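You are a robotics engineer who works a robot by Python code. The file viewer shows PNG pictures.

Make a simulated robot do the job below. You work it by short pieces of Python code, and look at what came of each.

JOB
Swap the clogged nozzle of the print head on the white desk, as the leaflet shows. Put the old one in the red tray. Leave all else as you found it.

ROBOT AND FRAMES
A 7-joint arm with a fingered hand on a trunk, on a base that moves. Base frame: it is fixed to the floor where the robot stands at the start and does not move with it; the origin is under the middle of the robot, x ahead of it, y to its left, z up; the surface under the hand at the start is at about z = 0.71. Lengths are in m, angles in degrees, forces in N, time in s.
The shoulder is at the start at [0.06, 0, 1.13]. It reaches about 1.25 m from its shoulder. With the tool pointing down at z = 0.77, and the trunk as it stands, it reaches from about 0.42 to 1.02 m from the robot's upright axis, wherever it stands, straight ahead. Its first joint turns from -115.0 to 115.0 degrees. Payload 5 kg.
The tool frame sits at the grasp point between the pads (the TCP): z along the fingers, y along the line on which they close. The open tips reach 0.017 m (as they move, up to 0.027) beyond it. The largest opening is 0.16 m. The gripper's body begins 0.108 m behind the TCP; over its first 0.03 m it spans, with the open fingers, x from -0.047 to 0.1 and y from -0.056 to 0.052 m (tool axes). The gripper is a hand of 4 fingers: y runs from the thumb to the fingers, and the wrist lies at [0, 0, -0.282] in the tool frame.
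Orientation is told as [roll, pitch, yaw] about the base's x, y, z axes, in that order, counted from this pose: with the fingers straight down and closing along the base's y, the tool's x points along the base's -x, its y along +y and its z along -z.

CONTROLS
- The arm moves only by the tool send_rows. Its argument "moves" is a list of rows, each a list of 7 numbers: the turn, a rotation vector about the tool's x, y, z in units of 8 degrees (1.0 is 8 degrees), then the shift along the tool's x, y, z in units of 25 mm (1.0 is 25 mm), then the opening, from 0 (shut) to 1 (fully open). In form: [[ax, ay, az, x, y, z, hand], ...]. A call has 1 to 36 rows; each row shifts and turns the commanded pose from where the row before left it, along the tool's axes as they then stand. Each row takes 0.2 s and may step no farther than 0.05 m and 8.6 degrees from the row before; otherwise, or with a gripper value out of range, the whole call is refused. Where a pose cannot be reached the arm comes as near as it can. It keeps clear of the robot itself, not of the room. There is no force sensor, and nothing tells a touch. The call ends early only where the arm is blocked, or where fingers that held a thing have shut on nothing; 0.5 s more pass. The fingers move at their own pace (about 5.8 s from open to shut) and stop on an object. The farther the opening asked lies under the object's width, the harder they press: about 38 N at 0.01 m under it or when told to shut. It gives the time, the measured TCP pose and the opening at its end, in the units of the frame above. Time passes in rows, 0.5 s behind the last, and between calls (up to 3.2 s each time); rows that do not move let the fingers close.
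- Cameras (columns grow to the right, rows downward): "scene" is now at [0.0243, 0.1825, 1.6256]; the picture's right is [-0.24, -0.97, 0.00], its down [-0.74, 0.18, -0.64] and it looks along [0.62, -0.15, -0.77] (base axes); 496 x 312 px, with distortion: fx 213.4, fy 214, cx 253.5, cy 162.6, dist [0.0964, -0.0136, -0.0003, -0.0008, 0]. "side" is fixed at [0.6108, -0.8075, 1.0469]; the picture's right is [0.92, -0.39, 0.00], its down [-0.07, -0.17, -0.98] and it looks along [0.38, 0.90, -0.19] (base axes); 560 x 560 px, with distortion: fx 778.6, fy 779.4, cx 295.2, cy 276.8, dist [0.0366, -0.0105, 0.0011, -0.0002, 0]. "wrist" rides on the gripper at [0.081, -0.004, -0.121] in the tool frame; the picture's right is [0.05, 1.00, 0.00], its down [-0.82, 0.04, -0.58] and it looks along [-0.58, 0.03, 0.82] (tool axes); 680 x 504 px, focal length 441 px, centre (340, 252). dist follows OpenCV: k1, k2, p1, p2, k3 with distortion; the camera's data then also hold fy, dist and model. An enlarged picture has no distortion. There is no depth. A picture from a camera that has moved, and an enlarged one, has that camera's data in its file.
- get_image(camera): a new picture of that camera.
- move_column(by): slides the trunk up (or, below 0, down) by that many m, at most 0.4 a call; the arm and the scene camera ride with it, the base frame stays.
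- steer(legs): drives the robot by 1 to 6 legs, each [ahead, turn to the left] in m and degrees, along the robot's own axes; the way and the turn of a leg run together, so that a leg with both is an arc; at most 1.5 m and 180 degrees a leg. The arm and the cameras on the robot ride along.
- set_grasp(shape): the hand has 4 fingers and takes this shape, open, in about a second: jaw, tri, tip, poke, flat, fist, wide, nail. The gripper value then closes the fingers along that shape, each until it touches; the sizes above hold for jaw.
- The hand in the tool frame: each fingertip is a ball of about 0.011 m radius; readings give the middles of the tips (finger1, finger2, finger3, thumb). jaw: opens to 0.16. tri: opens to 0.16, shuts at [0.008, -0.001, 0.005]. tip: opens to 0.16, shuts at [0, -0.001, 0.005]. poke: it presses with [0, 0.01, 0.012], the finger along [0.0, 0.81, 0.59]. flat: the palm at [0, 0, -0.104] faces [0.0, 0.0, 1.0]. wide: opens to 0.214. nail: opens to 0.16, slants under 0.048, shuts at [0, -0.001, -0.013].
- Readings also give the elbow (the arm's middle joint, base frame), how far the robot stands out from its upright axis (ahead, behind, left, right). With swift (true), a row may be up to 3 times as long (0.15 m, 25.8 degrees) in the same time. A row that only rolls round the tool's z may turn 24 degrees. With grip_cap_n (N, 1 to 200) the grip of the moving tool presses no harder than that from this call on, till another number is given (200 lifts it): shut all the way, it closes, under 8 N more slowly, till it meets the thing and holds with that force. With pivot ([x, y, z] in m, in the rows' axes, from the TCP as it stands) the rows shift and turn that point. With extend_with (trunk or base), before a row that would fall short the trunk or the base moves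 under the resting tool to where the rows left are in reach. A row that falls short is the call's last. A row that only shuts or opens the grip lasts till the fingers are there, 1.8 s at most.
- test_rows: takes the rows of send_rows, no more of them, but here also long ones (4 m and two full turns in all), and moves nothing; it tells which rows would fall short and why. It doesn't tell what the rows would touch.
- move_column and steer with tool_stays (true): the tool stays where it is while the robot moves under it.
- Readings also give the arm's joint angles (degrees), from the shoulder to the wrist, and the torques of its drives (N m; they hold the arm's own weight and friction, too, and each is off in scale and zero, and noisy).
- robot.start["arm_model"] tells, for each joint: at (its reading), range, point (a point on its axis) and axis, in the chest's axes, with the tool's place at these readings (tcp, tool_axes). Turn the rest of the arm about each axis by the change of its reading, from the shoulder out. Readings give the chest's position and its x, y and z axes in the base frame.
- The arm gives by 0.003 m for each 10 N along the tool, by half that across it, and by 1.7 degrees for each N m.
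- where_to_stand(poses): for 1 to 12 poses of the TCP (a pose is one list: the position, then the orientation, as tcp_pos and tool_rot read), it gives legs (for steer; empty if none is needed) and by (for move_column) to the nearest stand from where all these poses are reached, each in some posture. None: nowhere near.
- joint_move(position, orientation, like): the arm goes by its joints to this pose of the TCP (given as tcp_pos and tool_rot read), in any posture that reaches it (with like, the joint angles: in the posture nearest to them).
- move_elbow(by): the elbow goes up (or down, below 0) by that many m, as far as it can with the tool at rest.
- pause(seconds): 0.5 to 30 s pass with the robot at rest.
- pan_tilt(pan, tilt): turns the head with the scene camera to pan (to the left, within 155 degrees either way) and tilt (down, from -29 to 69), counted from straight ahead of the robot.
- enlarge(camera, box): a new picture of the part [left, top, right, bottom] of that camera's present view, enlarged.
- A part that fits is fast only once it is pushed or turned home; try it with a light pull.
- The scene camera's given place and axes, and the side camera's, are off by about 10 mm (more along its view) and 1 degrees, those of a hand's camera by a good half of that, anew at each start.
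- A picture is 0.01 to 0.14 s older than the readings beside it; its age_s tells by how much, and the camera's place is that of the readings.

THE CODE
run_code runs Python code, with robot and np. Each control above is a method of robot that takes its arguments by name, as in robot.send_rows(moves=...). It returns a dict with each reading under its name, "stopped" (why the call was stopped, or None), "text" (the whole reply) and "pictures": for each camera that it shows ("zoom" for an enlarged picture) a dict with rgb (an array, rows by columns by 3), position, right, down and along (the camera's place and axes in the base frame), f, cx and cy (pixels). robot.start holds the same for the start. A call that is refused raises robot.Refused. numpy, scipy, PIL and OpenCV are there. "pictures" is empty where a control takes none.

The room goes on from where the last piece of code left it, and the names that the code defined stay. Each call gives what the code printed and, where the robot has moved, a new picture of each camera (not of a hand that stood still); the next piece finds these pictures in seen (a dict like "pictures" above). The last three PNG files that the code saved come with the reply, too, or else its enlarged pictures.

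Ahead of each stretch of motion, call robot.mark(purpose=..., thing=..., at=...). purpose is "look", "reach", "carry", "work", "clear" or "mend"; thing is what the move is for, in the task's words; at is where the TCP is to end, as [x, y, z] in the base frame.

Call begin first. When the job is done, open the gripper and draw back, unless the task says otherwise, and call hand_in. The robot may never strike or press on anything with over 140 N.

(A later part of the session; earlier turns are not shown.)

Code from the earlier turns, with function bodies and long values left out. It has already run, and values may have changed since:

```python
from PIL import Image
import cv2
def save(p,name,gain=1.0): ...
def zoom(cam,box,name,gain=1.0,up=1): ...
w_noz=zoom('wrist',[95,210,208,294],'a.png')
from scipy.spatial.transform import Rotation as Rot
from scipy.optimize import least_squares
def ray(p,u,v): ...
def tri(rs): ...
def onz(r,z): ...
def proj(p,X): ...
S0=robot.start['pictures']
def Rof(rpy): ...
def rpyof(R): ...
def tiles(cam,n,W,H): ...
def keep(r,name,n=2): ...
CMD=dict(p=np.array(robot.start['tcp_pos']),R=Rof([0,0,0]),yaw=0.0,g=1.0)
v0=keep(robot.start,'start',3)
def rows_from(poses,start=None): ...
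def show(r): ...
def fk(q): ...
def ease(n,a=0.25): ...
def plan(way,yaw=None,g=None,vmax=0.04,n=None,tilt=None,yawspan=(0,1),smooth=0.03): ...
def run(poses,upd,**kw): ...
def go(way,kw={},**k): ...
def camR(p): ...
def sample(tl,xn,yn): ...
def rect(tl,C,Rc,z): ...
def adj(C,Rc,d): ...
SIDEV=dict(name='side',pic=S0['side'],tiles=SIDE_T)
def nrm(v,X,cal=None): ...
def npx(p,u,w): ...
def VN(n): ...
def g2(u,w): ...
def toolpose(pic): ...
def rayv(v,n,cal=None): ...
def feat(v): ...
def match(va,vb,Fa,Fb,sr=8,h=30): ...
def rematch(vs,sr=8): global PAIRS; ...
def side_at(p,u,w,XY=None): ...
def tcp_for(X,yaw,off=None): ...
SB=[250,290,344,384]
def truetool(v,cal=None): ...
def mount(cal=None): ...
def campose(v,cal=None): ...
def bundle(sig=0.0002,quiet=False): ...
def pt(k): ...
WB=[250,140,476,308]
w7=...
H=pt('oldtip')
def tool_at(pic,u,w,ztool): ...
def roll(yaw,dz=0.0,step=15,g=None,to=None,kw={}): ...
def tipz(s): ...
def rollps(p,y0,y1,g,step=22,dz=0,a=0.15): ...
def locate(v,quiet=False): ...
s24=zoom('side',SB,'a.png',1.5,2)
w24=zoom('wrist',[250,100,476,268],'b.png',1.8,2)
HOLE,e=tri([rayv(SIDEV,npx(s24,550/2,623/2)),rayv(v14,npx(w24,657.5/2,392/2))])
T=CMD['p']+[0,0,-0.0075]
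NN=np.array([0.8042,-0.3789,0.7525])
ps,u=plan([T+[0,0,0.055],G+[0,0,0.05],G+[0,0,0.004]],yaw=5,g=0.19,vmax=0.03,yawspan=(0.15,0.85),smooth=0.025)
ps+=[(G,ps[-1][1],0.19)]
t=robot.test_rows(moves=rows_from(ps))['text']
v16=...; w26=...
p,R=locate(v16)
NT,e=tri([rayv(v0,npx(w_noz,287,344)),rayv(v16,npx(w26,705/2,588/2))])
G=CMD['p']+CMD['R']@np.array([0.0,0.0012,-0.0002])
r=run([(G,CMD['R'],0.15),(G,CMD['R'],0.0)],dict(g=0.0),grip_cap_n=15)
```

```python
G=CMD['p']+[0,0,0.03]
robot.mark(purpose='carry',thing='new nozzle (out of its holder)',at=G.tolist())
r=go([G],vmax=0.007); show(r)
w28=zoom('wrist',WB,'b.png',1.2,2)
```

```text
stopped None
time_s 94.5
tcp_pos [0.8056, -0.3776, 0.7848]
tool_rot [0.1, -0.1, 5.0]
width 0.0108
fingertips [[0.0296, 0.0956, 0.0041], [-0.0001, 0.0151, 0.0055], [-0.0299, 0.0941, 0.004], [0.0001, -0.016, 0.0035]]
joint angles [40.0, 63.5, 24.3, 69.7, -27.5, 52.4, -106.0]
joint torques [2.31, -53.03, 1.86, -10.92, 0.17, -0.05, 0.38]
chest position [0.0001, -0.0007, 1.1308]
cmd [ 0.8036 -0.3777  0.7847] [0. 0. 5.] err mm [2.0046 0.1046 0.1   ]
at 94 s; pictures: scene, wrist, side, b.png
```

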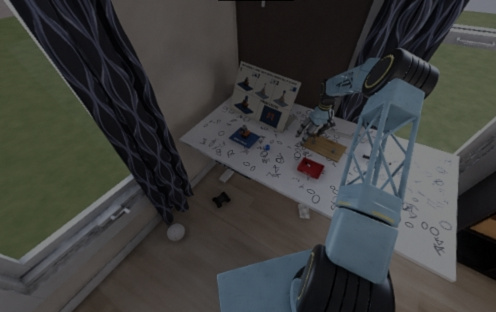

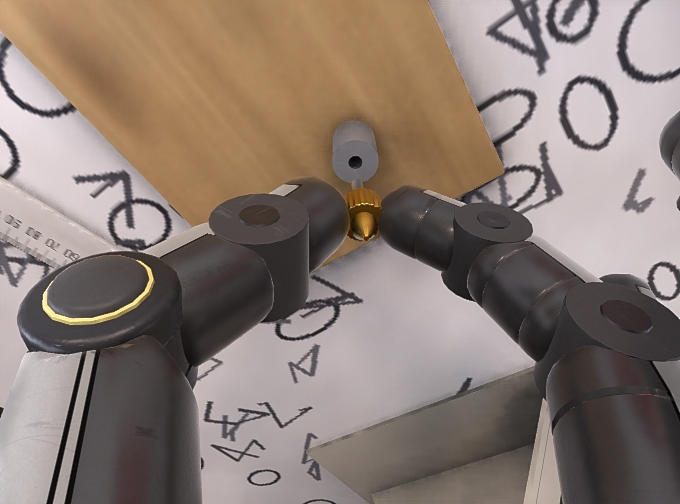

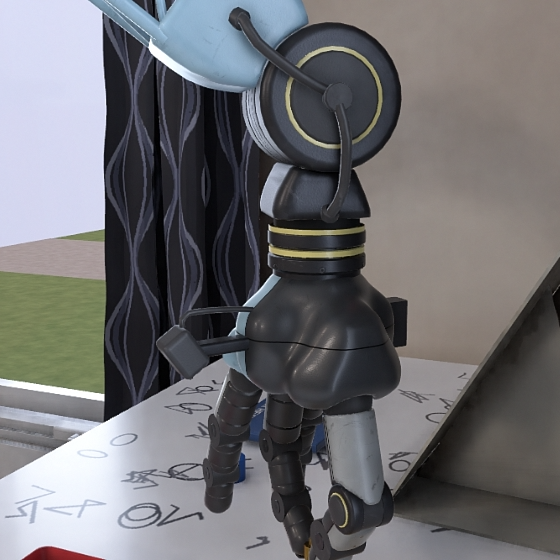

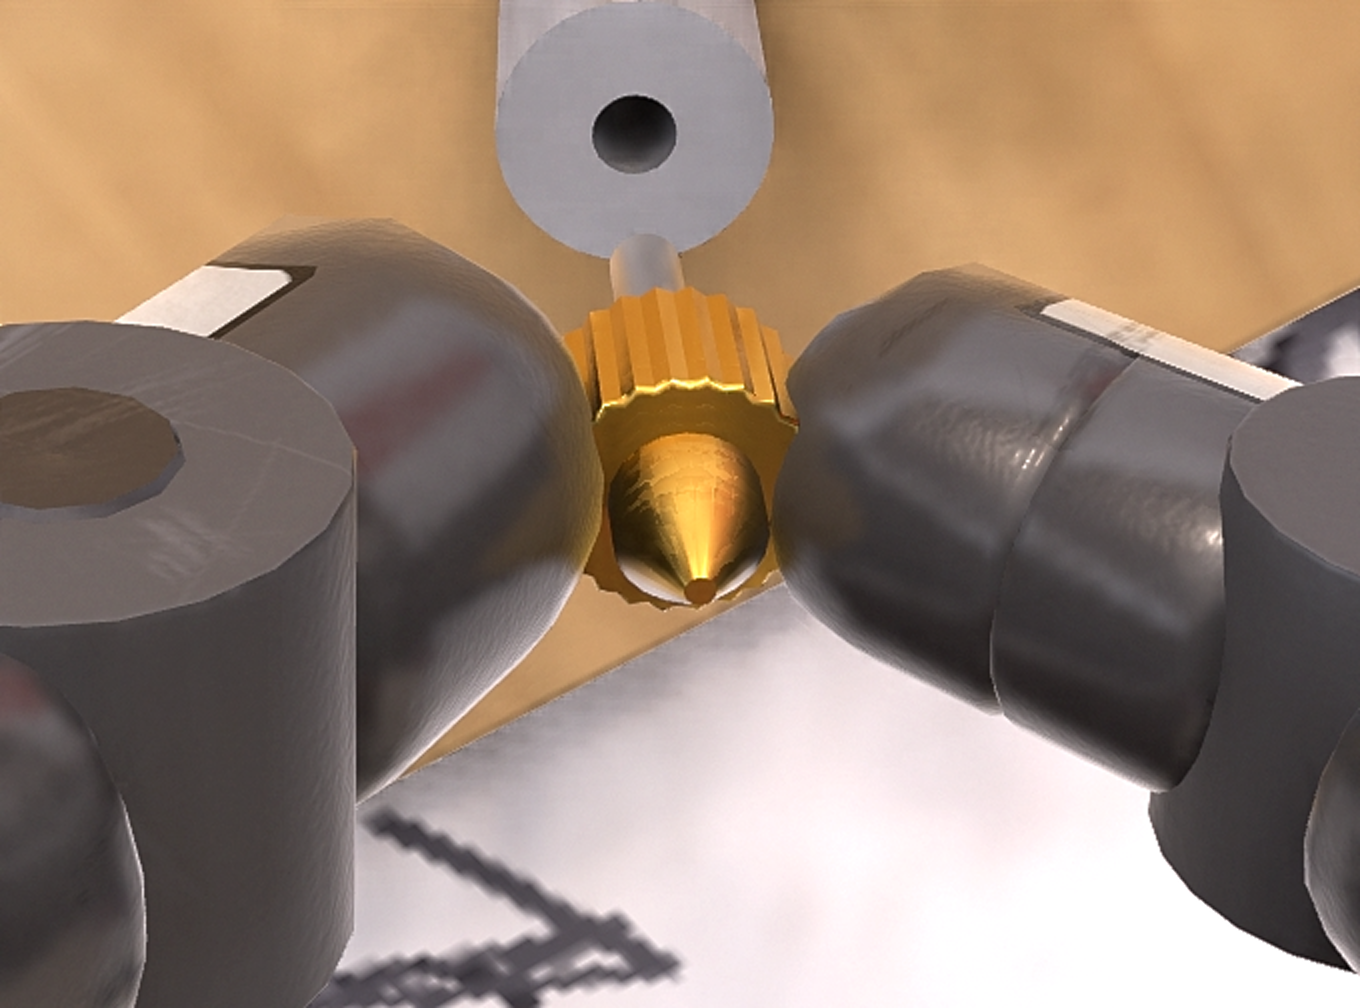

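```python
def wproj(pic,Xt):
    mp,mR=mount(); D=(np.atleast_2d(Xt)-mp)@mR
    return D[:,:2]/D[:,2:]*pic['f']+[pic['cx'],pic['cy']]
def circ(c,a,rad,n=120):
    e1=np.cross(a,[0,1,0]);e1/=np.linalg.norm(e1);e2=np.cross(a,e1);t=np.linspace(0,2*np.pi,n)
    return c+rad*(np.outer(np.cos(t),e1)+np.outer(np.sin(t),e2))
def fitnoz(pic,tipuv,stem_u,stem_top,ztip):
    tip=tool_at(pic,tipuv[0]/2,tipuv[1]/2,ztip)
    def ax(x): a=np.array([x[0],x[1],1.]); return a/np.linalg.norm(a)
    def res(x):
        c=wproj(pic,circ(tip+ax(x)*0.0357,ax(x),0.0022))*2
        return [(c[:,0].max()+c[:,0].min())/2-stem_u,c[:,1].min()-stem_top]
    s=least_squares(res,[0,0],diff_step=1e-3,x_scale=0.01); return tip,ax(s.x)
def overlay(pic,tip,a,name,gain=1.2):
    im=cv2.resize(np.clip(pic['rgb']*gain,0,255).astype(np.uint8),None,fx=4,fy=4,interpolation=cv2.INTER_CUBIC)
    for L,rad in [(0,0.0008),(0.0087,0.00725),(0.0187,0.00725),(0.0357,0.0022)]:
        cv2.polylines(im,[np.round(wproj(pic,circ(tip+a*L,a,rad))*4).astype(np.int32)],True,(0,255,0),1)
    c=(wproj(pic,tip+a*0.018)[0]*4).astype(int)
    Image.fromarray(im[max(0,c[1]-500):c[1]+500,c[0]-450:c[0]+450]).save(name)
to,ao=fitnoz(w24,(681,827),627,470,-0.007); print('old',to*1000,np.degrees(ao[:2]),(to+ao*0.0367)*1000)
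tn,an=fitnoz(w28,(699,591),646,233,-0.0072); print('new',tn*1000,np.degrees(an[:2]),(tn+an*0.0367)*1000)
overlay(w28,tn,an,'a.png')
Image.fromarray(cv2.resize(s24['rgb'][140:260,220:320],None,fx=8,fy=8,interpolation=cv2.INTER_CUBIC)).save('b.png')
sx=zoom('side',[260,466,354,560],'c.png',1.5,1)
```

```text
old [-0.2835  0.1742 -7.    ] [-0.3024 -2.9144] [-0.4772 -1.6926 29.652 ]
new [-0.3475  1.0646 -7.2   ] [-0.286 -2.496] [-0.5307 -0.5342 29.4647]
at 94 s; pictures: a.png, b.png, c.png
```

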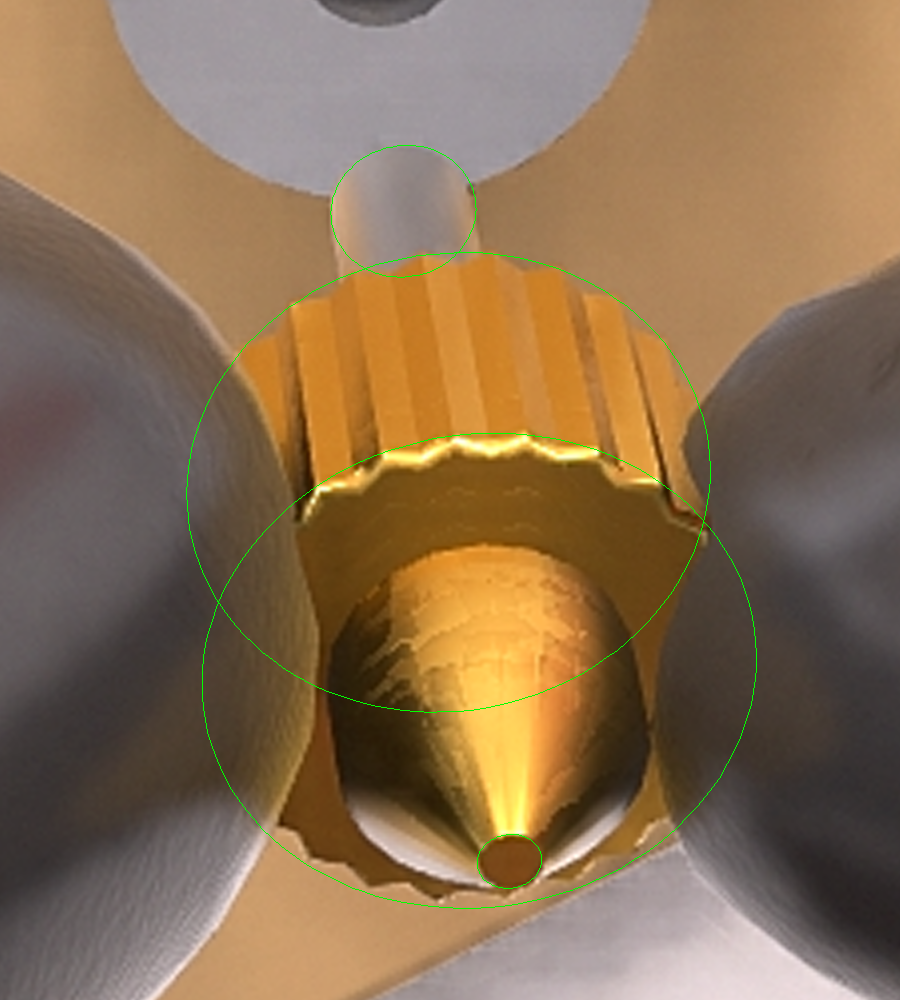

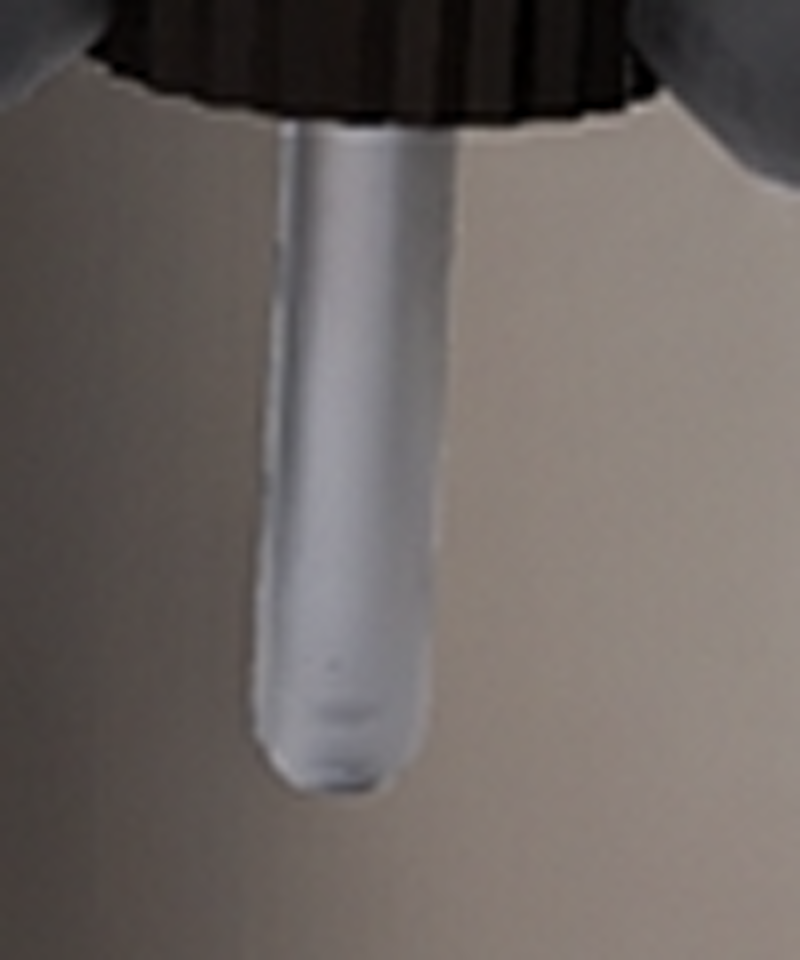

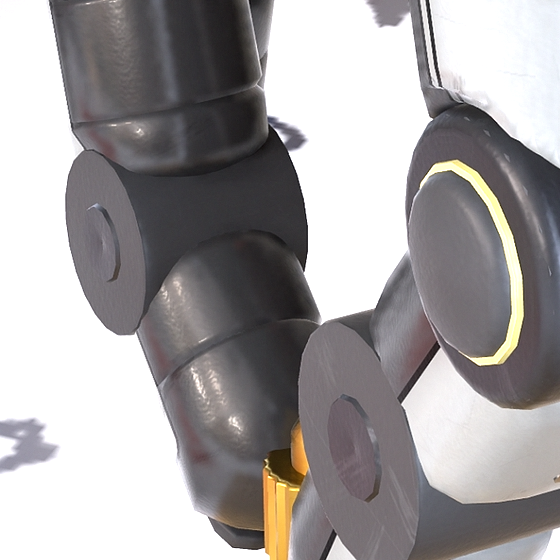

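```python
TILT=np.degrees([an[1],-an[0],0])
def Rty(yaw,tilt): return Rof([0,0,yaw])@Rot.from_rotvec(tilt,degrees=True).as_matrix()
END=tn+an*0.0367
Rg=Rty(70,TILT); print(Rg@an)
G=HOLE+[0,0,0.005]-Rg@END
robot.mark(purpose='carry',thing='new nozzle to the print head',at=G.tolist())
p=CMD['p']
ps,u=plan([p+[0.005,0.04,0.05],[0.875,-0.13,0.87],G+[0,0,0.025],G+[0,0,0.003]],yaw=70,tilt=TILT,vmax=0.035,yawspan=(0.05,0.85),smooth=0.04)
ps+=[(G,ps[-1][1],0.0)]
t=robot.test_rows(moves=rows_from(ps))['text']; print(np.array([q[0] for q in ps]),t)
if t.startswith('every'):
    r=run(ps,u); show(r); v17=keep(r,'new above',3); p,R=locate(v17)
    s29=zoom('side',SB,'a.png',1.4,2); w29=zoom('wrist',WB,'b.png',1.3,2)
    print('end-hole mm',(p+R@END-HOLE)*1000,'axis',np.degrees(R@an))
```

```text
[ 0. -0. -1.]
[[ 0.8043 -0.3719  0.792 ]
 [ 0.8057 -0.3608  0.8059]
 [ 0.8087 -0.3426  0.8246]
 [ 0.8167 -0.3128  0.8383]
 [ 0.8267 -0.2809  0.8443]
 [ 0.837  -0.249   0.8498]
 [ 0.8472 -0.217   0.8552]
 [ 0.8574 -0.1851  0.8606]
 [ 0.8679 -0.1532  0.8658]
 [ 0.881  -0.122   0.8692]
 [ 0.8969 -0.092   0.8703]
 [ 0.914  -0.0626  0.8705]
 [ 0.931  -0.0332  0.8707]
 [ 0.9441 -0.0105  0.8688]
 [ 0.95   -0.0003  0.8583]
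 [ 0.95   -0.0003  0.849 ]
 [ 0.95   -0.0003  0.846 ]] every row is in reach
fingertips at the last pose, as now bent (base frame): [[0.85, 0.004, 0.845], [0.935, 0.005, 0.841], [0.871, 0.06, 0.846], [0.965, -0.006, 0.842]]
stopped None
time_s 98.4
tcp_pos [0.9499, 0.0011, 0.846]
tool_rot [2.5, 0.3, 70.3]
width 0.0108
fingertips [[0.0296, 0.0956, 0.0041], [-0.0001, 0.0151, 0.0055], [-0.0299, 0.0941, 0.004], [0.0001, -0.016, 0.0035]]
joint angles [14.8, 69.9, 37.1, 51.8, -36.4, 70.0, -144.8]
joint torques [2.24, -56.83, 3.61, -10.51, 0.1, 0.02, 0.46]
chest position [0.0003, -0.0006, 1.1308]
cmd [ 0.95   -0.0003  0.846 ] [ 2.496   0.2859 70.0062] err mm [-0.0766  1.4169  0.0482]
new above 58 true [ 0.95   -0.0006  0.8456] [ 2.4326  0.31   70.176 ] true-cmd mm [ 0.0683 -0.2825 -0.3355] sd [0.17 0.08 0.09]
end-hole mm [ 0.0929 -0.3069  4.6635] axis [  0.0522  -0.0444 -57.2957]
at 98 s; pictures: scene, wrist, side, a.png, b.png
```

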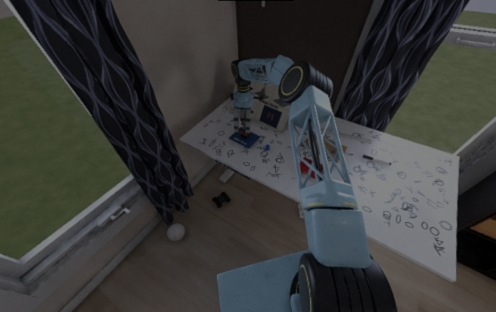

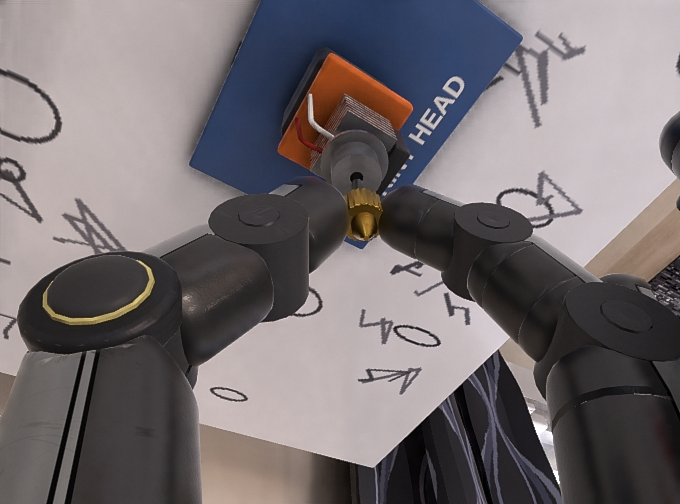

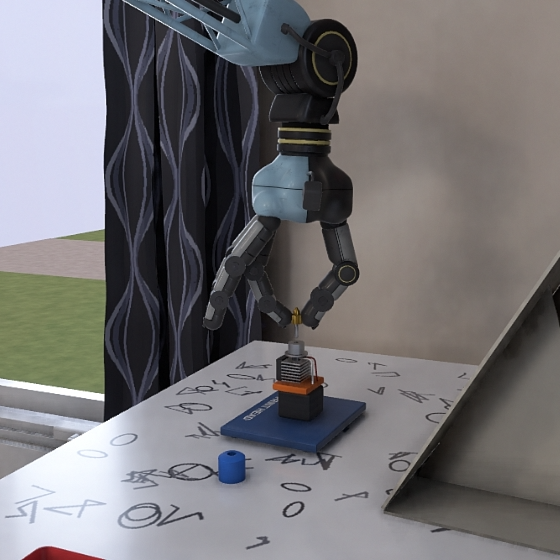

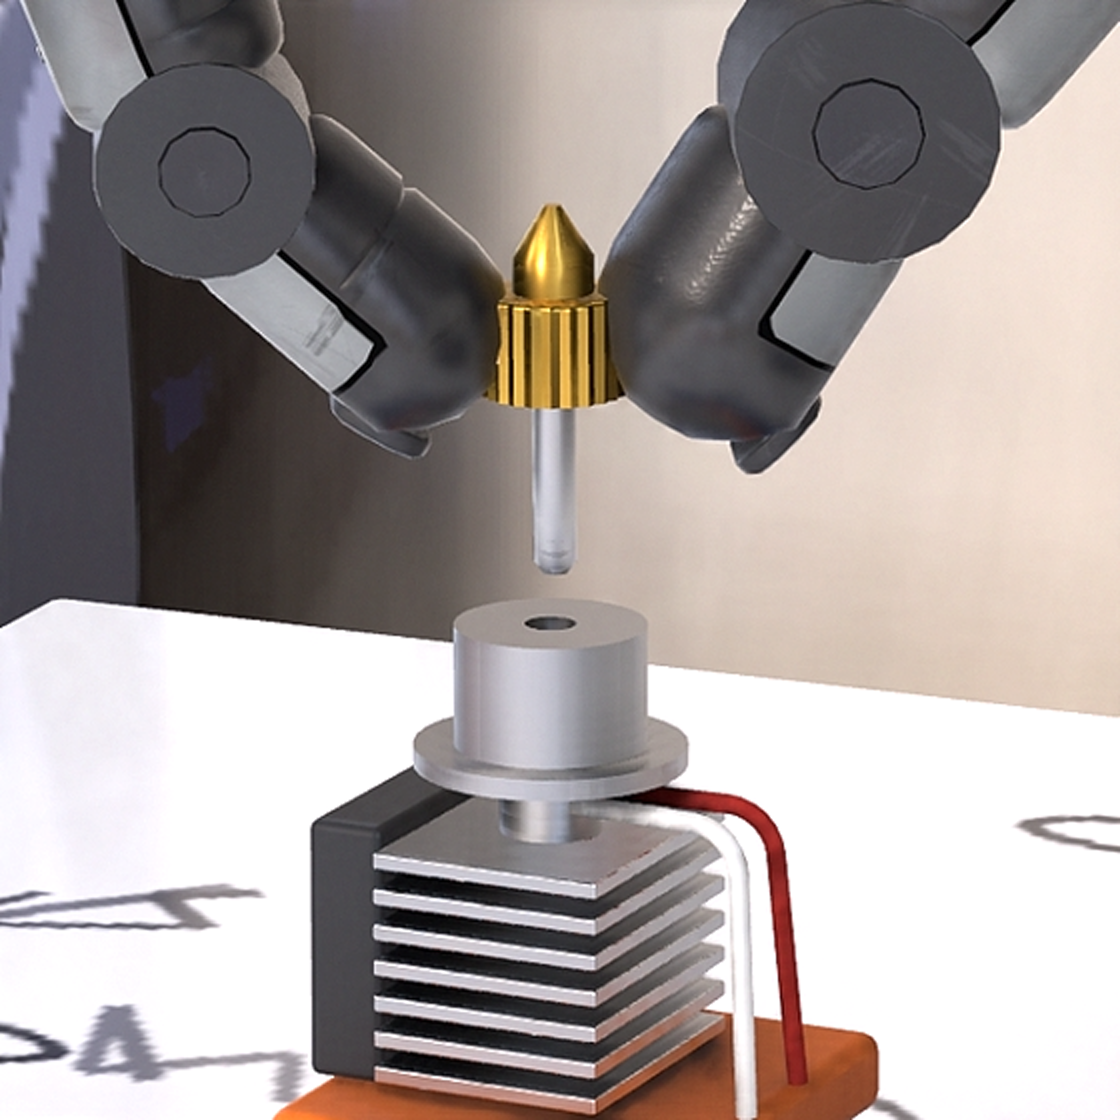

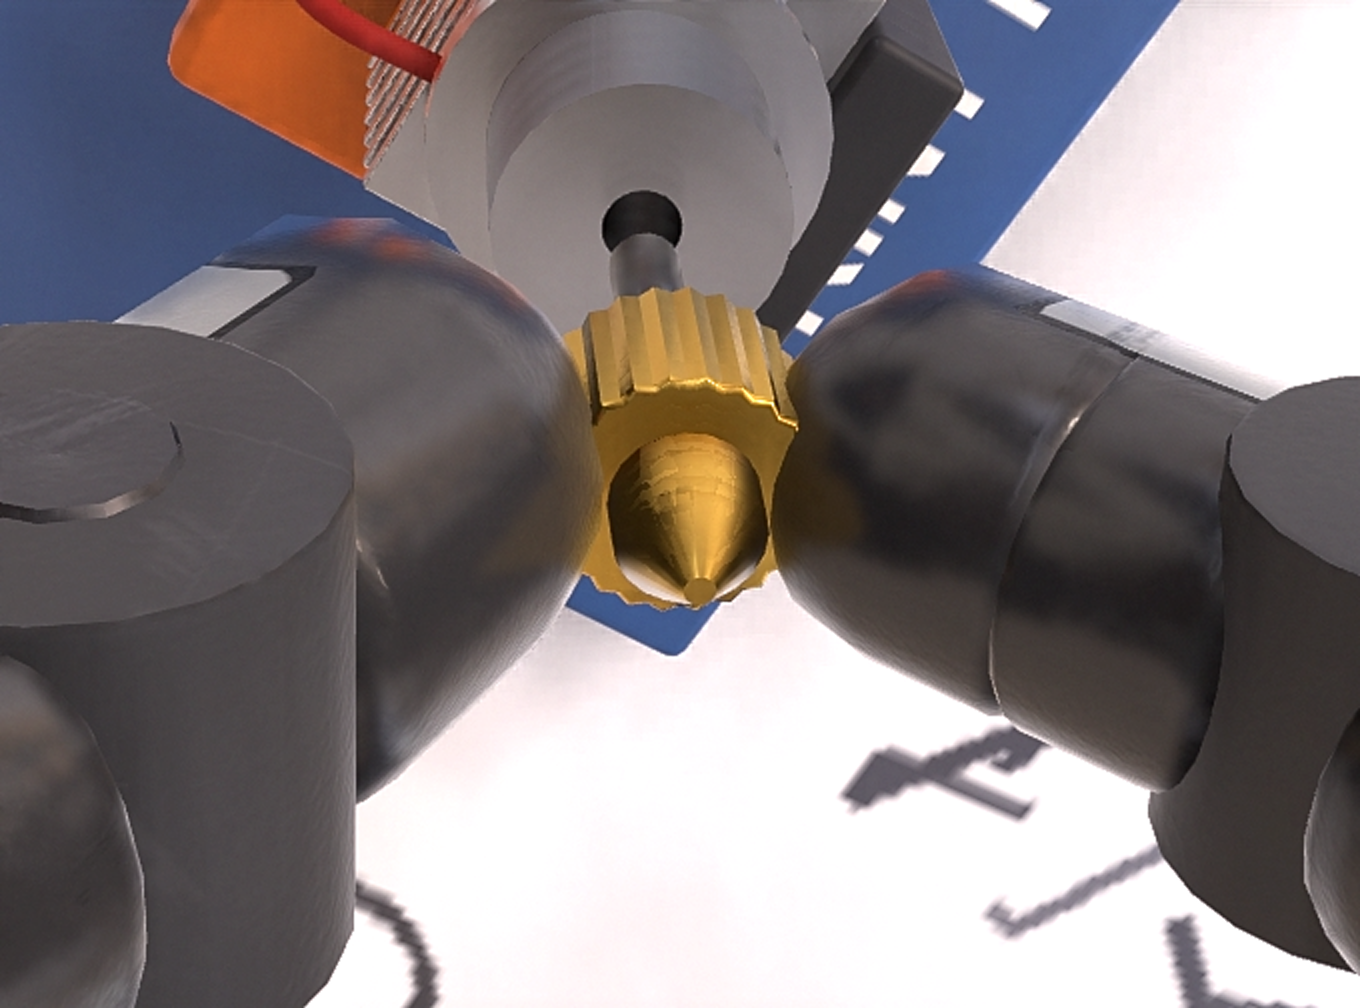

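```python
hv=onz(rayv(v17,npx(w29,642/2,228/2)),HOLE[2]); e=hv-(p+R@END); print('hole-end by wrist mm',e*1000, side_at(s29,554.5/2,573/2),side_at(s29,552/2,205/2),side_at(s29,550/2,623/2))
n=np.r_[HOLE[:2]-campose(SIDEV)[0][:2],0]; n/=np.linalg.norm(n); rt=np.array([n[1],-n[0],0])
cor=n*(e@n)-rt*0.00035; print(cor*1000)
if np.linalg.norm(cor)<0.001:
    p0=CMD['p']+cor; G=p0+[0,0,-0.020]
    robot.mark(purpose='carry',thing='new nozzle into the bore',at=G.tolist())
    ps=[(p0+[0,0,-d],CMD['R'],0.0) for d in (0.001,0.003,0.0045,0.006,0.008,0.011,0.014,0.017,0.019,0.020)]
    r=run(ps,{}); show(r)
    s30=zoom('side',SB,'a.png',1.4,2); w30=zoom('wrist',WB,'b.png',1.3,2); print(tipz(s30))
```

```text
hole-end by wrist mm [-0.1016  0.2332 -4.6635] (0.36, 0.8166) (0.13, 0.8533) (-0.09, 0.8115)
[-0.2553  0.2972  0.    ]
stopped None
time_s 100.9
tcp_pos [0.9493, 0.0007, 0.8255]
tool_rot [2.5, 0.3, 70.3]
width 0.0105
fingertips [[0.0296, 0.0956, 0.0041], [-0.0001, 0.0151, 0.0055], [-0.0299, 0.0941, 0.004], [-0.0004, -0.0159, 0.0039]]
joint angles [14.6, 71.2, 36.6, 51.7, -36.6, 68.8, -144.8]
joint torques [3.71, -57.84, 4.07, -10.21, 0.1, 0.21, 0.21]
chest position [0.0004, -0.0005, 1.1308]
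cmd [ 0.9497 -0.      0.826 ] [ 2.496   0.2859 70.0062] err mm [-0.4213  0.7197 -0.4518]
833.0
at 101 s; pictures: scene, wrist, side, a.png, b.png
```

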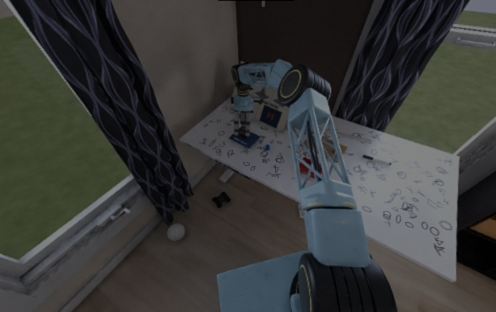

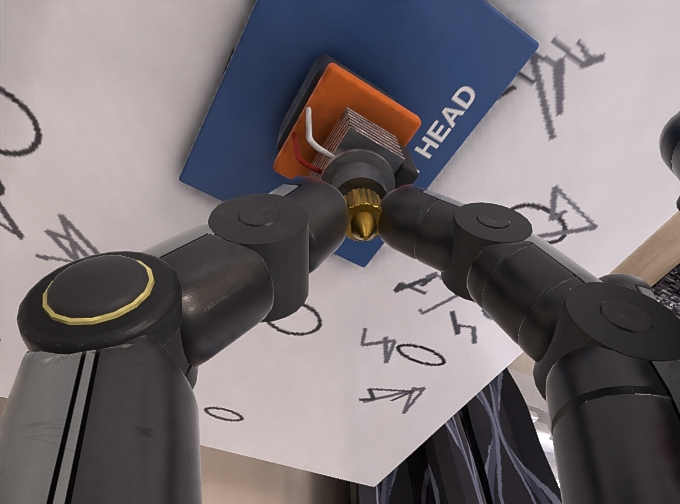

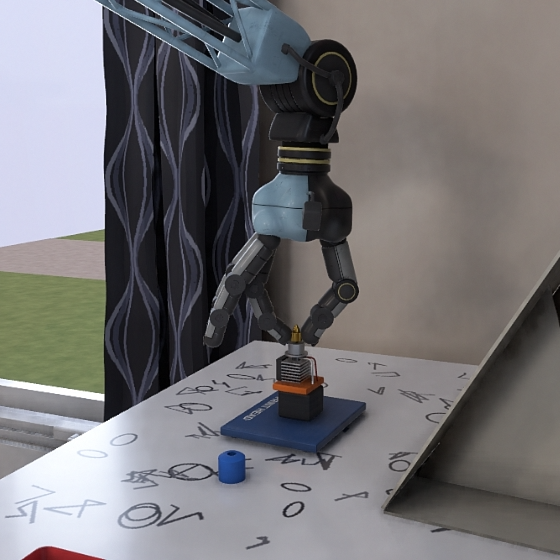

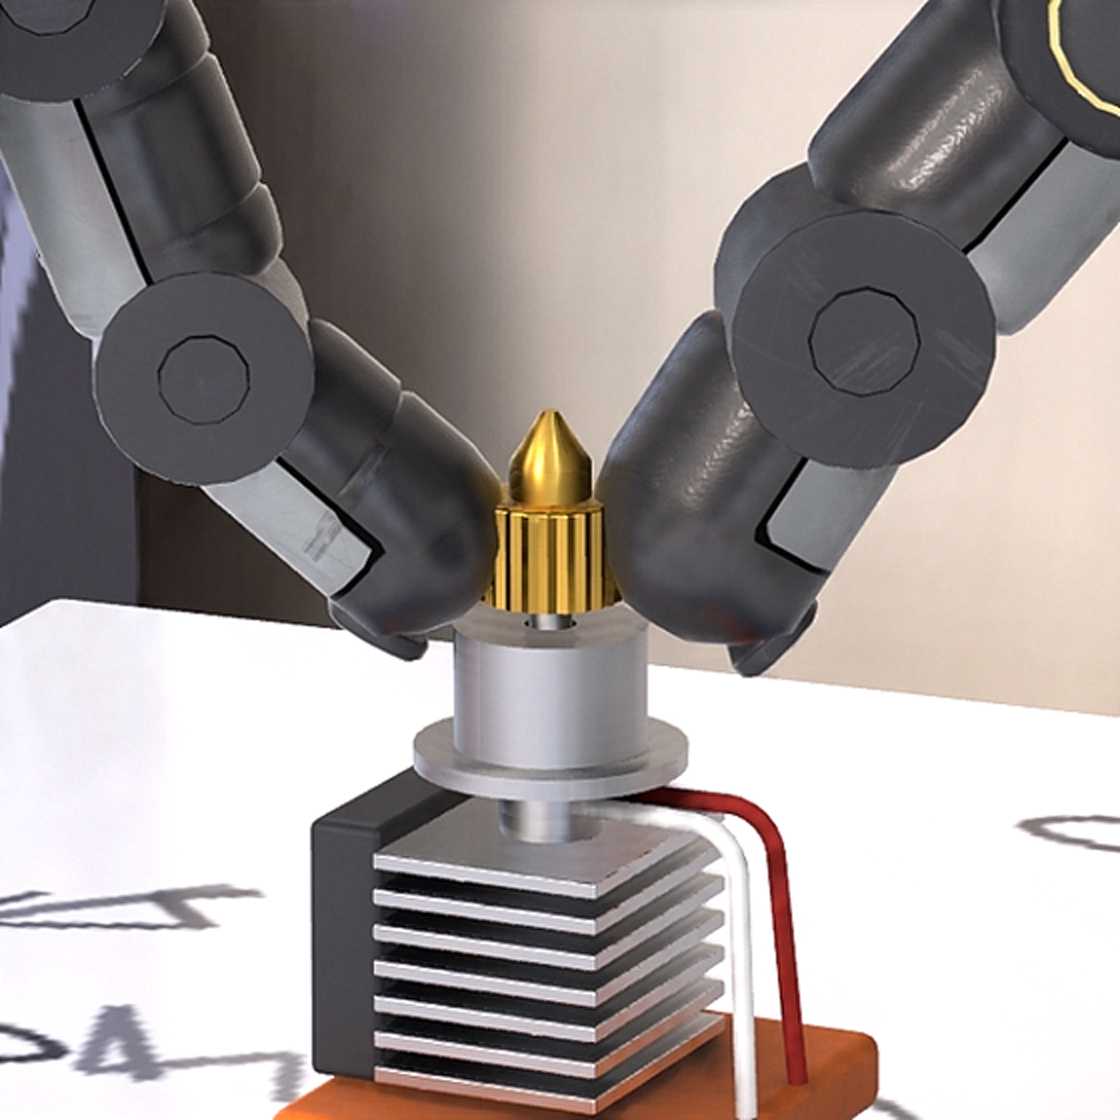

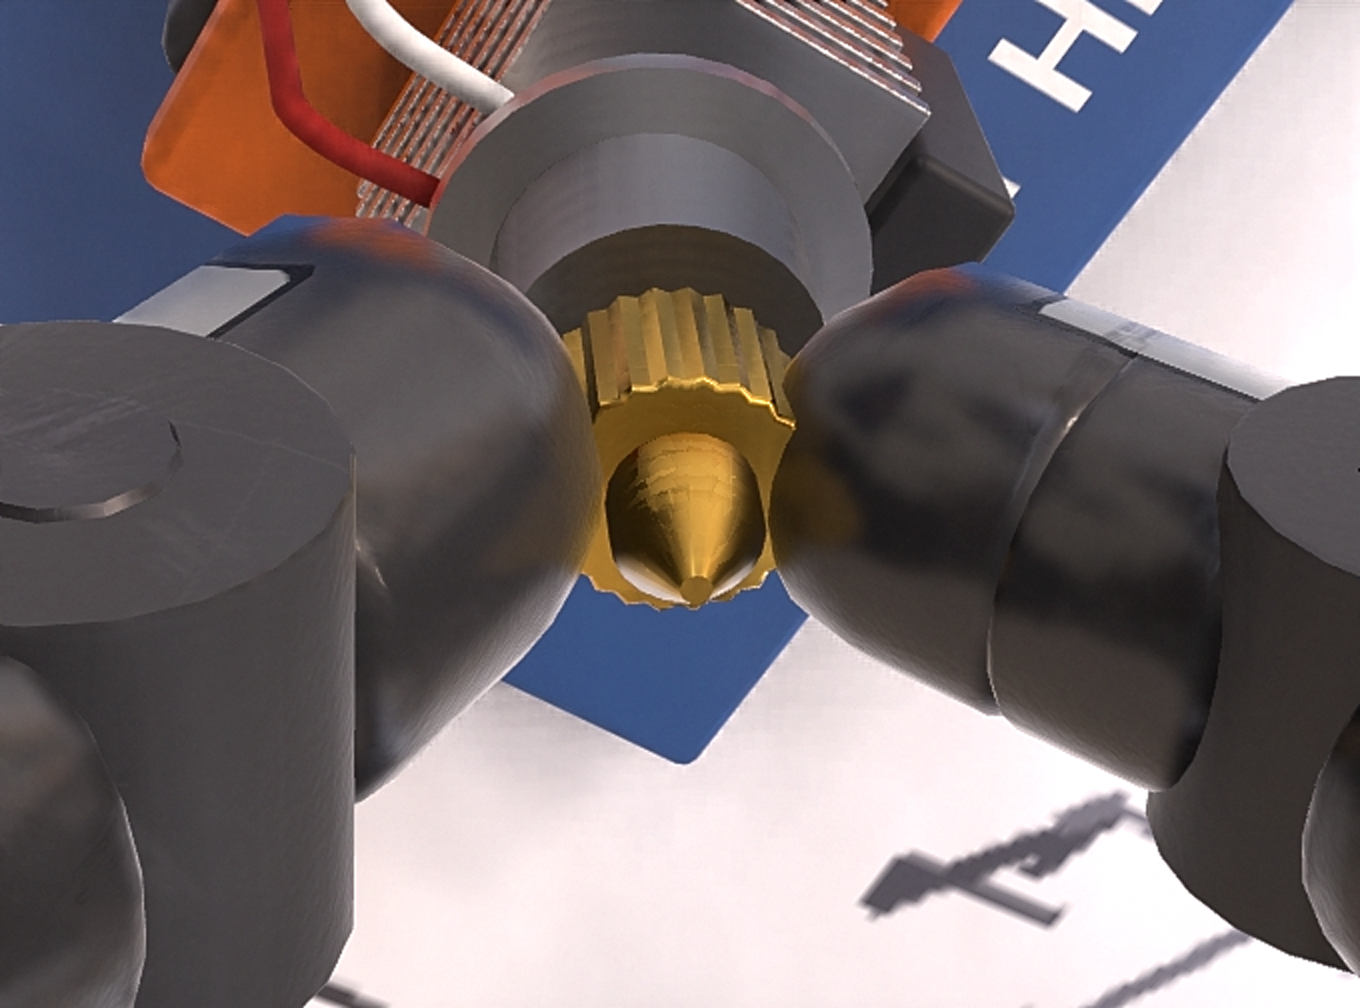

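```python
PIV=np.array([-0.00035,0.00065,0])
def screw(yaw,dz,step=14,press=0.0,axis=None,kw={}):
    y0=CMD['yaw']; c0=CMD['p']+CMD['R']@PIV; tl=CMD.get('tilt',np.zeros(3))
    c1=c0.copy()
    if axis is not None: c1[:2]=axis
    k=1
    while np.diff(np.r_[0,ease(k,0.15)]).max()*abs(yaw-y0)>step: k+=1
    ps=[]
    for s in ease(k,0.15):
        Rr=Rty(y0+(yaw-y0)*s,tl); c=c0+(c1-c0)*s+[0,0,dz*s-press*min(1,s*8)]
        ps.append((c-Rr@PIV,Rr,0.0))
    return run(ps,dict(yaw=yaw),swift=step>8.5,**kw)
print(CMD['p']+CMD['R']@PIV)
robot.mark(purpose='work',thing='new nozzle (screw in)',at=(CMD['p']+[0,0,-0.0012]).tolist())
r=screw(-113,-0.00036,press=0.0008,axis=[0.9494,0.0003]); show(r)
s31=zoom('side',SB,'a.png',1.4,2); w31=zoom('wrist',WB,'b.png',1.3,1); print(tipz(s31))
```

```text
[0.9492 0.0005 0.826 ]
stopped None
time_s 104.2
tcp_pos [0.9481, 0.0003, 0.825]
tool_rot [2.4, 0.6, -113.1]
width 0.0104
fingertips [[0.0296, 0.0956, 0.0041], [-0.0001, 0.0151, 0.0055], [-0.0299, 0.0941, 0.004], [-0.0004, -0.0159, 0.0039]]
joint angles [0.7, 63.2, 2.0, 59.2, -2.6, 55.3, 24.6]
joint torques [1.56, -59.3, -2.8, -13.04, 0.27, -0.73, 0.28]
chest position [0.0004, -0.0006, 1.1309]
cmd [0.9489 0.0009 0.8248] [   2.496     0.2859 -112.9938] err mm [-0.839  -0.576   0.2082]
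832.58
at 104 s; pictures: scene, wrist, side, a.png, b.png
```

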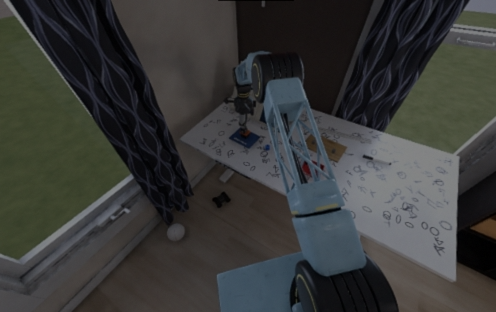

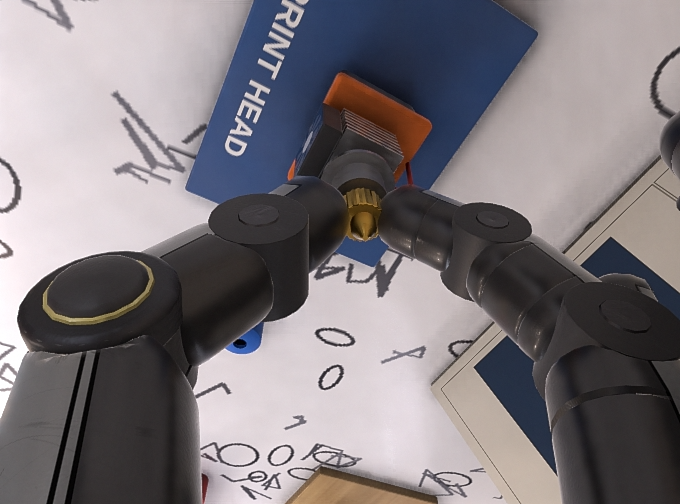

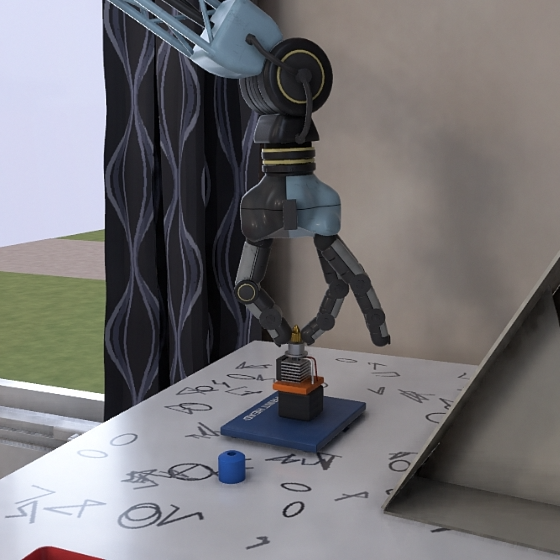

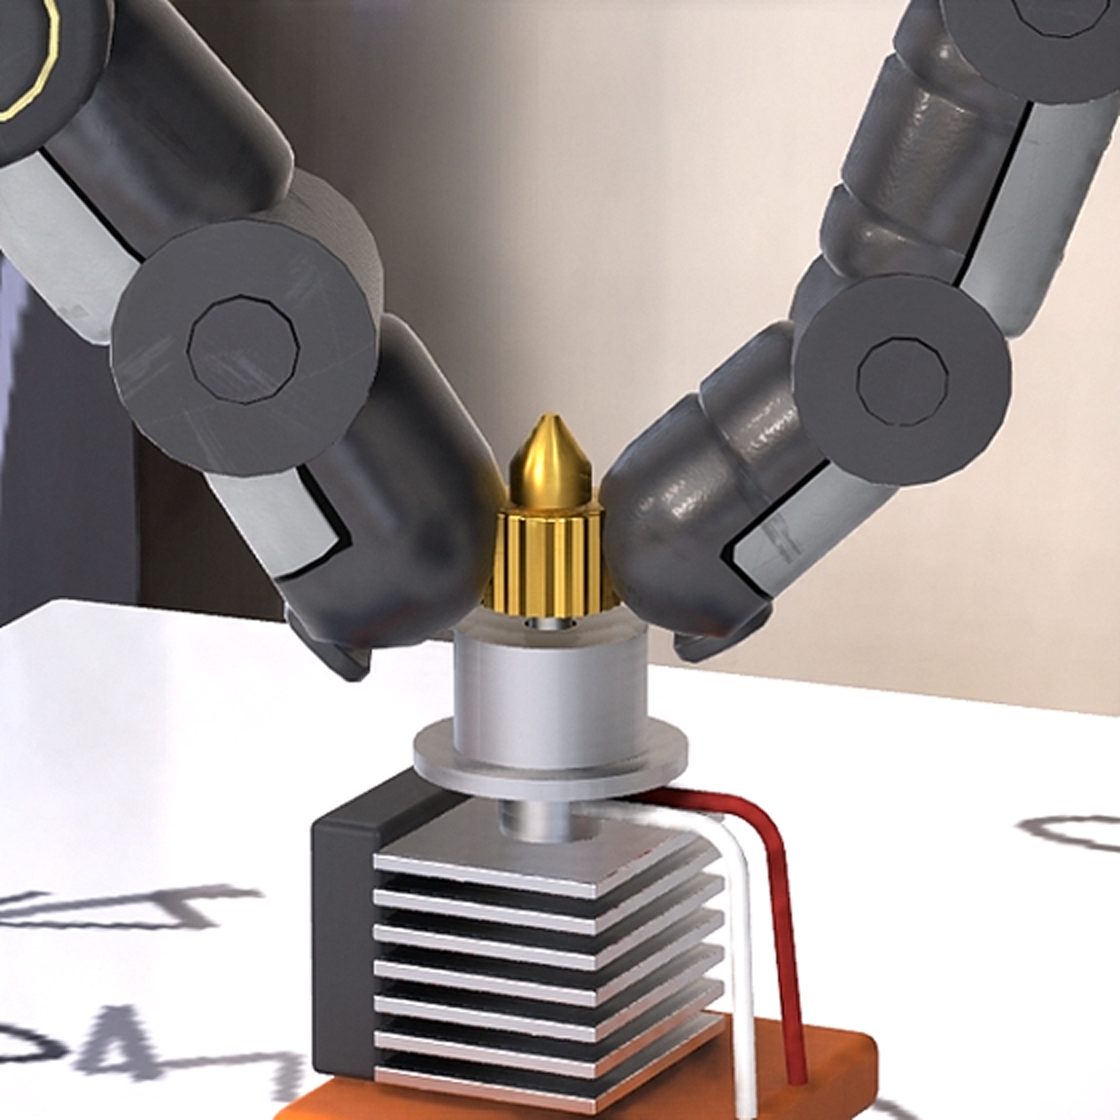

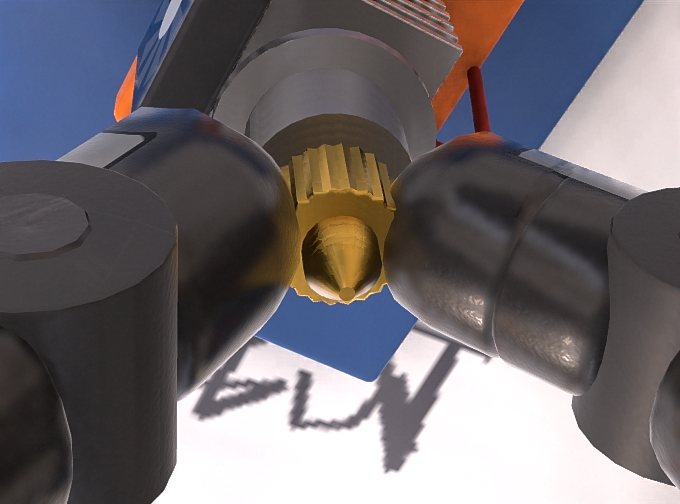

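```python
robot.mark(purpose='work',thing='new nozzle (screw in)',at=(CMD['p']+[0,0,-0.0002]).tolist())
r=screw(-262,-0.0002,step=17); TOT=332
print(r['stopped'],r['tcp_pos'],tipz(zoom('side',SB,'a.png',1.4,1)))
def rewind(y1,z,name):
    G=np.array([0.9495,0.0003,z]); y0=CMD['yaw']
    robot.mark(purpose='reach',thing='new nozzle (new grip for the next turn)',at=G.tolist())
    ps=[(CMD['p'],CMD['R'],0.16),(G,Rof([0,0,y0+6]),0.16)]+rollps(G,y0+6,y1,0.16,step=23.5)
    r=run(ps,dict(yaw=y1,g=0.16,tilt=np.zeros(3)))
    v=keep(r,name,3); p,R=locate(v); e=R.T@(H-p)*1000
    print('offset',e,'tip',tipz(zoom('side',SB,'c.png',1.4,1)))
    return r,(not r['stopped']) and np.abs(e[:2]).max()<1.3 and abs(p[2]-z)<0.0013
def stroke(y1,cap=15):
    global TOT
    d=CMD['yaw']-y1; dz=-0.0007*d/360
    robot.mark(purpose='work',thing='new nozzle (screw in)',at=(CMD['p']+[0,0,dz]).tolist())
    run([(CMD['p'],CMD['R'],0.0)],dict(g=0.0),grip_cap_n=cap)
    r=roll(y1,dz,step=19); TOT+=d; show(r)
    print(TOT,'tip',tipz(zoom('side',SB,'a.png',1.4,1)),'expected',round(833.0-0.7*TOT/360,2)); zoom('wrist',WB,'b.png',1.3,1)
    return r
r,ok=rewind(67,0.8255,'n2')
if ok: r=stroke(-248)
```

```text
None [0.9496, 0.0007, 0.8251] 832.29
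n2 73 true [0.9499 0.0002 0.8264] [ 0.0051  0.0288 67.2808] true-cmd mm [ 0.4485 -0.1118  0.9447] sd [0.13 0.09 0.09]
offset [ 0.2184  0.5022 -3.4617] tip 832.33
stopped None
time_s 118.6
tcp_pos [0.9497, 0.0017, 0.825]
tool_rot [0.1, 0.1, 111.8]
width 0.0084
fingertips [[0.0303, 0.095, 0.0048], [0.0006, 0.0147, 0.0061], [-0.0299, 0.0943, 0.0048], [-0.0007, -0.0162, 0.0044]]
joint angles [-10.9, 66.9, -24.5, 55.7, 25.5, 61.9, 146.4]
joint torques [2.66, -63.43, -9.15, -14.03, 0.29, -0.68, 0.33]
chest position [0.0005, -0.0004, 1.131]
cmd [0.9495 0.0003 0.8249] [  0.   0. 112.] err mm [0.2    1.4    0.1125]
647 tip 831.64 expected 831.74
at 119 s; pictures: scene, wrist, side, c.png, a.png, b.png
```

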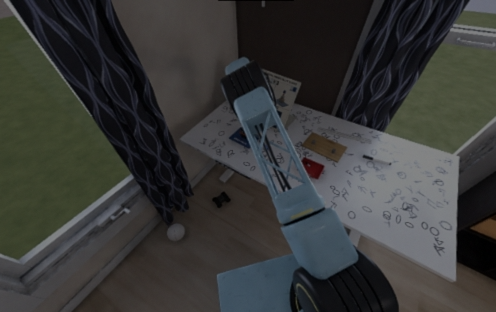

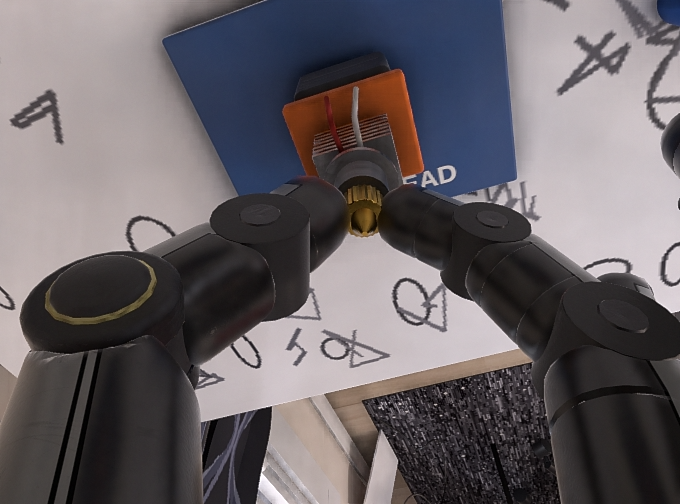

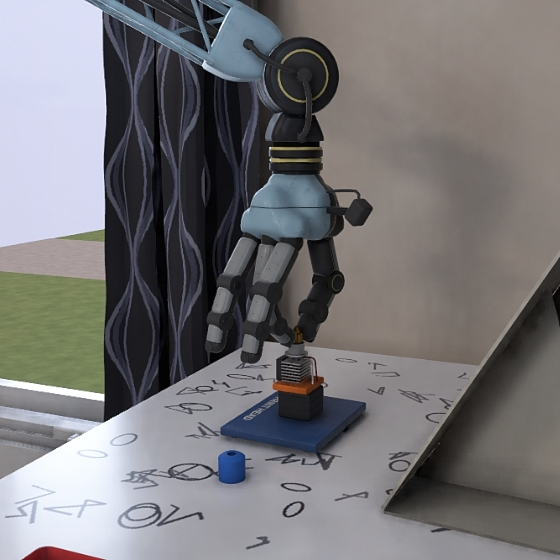

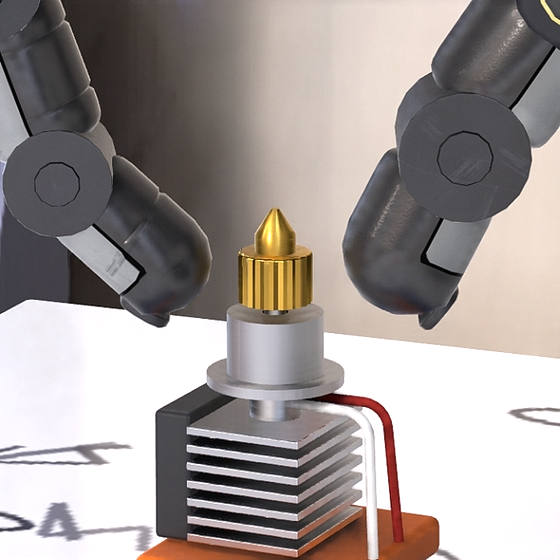

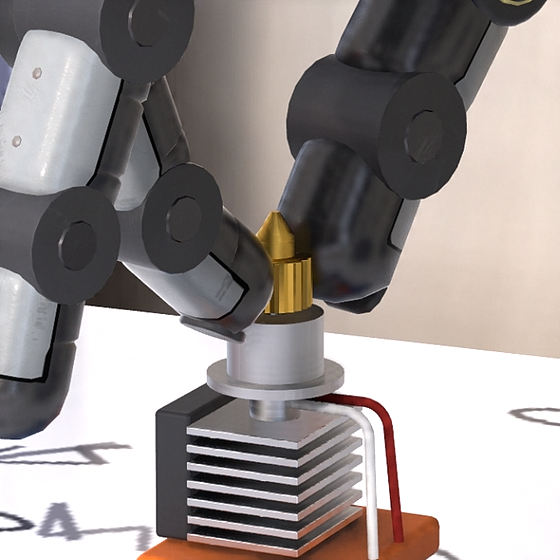

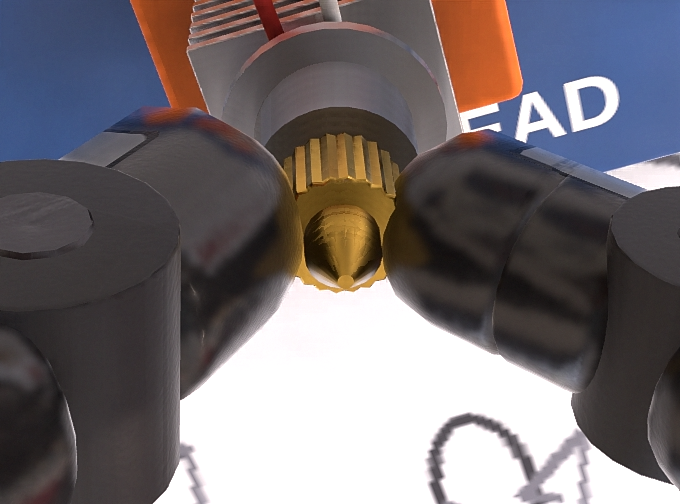

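```python
CMD['p']=CMD['p']+[0.0002,0,0.0006]
r,ok=rewind(67,0.8250,'n3')
if ok:
    r=stroke(-248)
    if not r['stopped'] and r['width']>0.005:
        r,ok=rewind(67,0.8246,'n4')
        if ok: r=stroke(-248)
```

```text
n3 75 true [ 0.9502 -0.0004  0.8271] [-0.1198 -0.1591 67.0731] true-cmd mm [ 0.7221 -0.6817  2.0841] sd [0.12 0.09 0.09]
offset [-0.2077  0.9692 -2.8239] tip 831.73
at 124 s; pictures: scene, wrist, side, c.png
```

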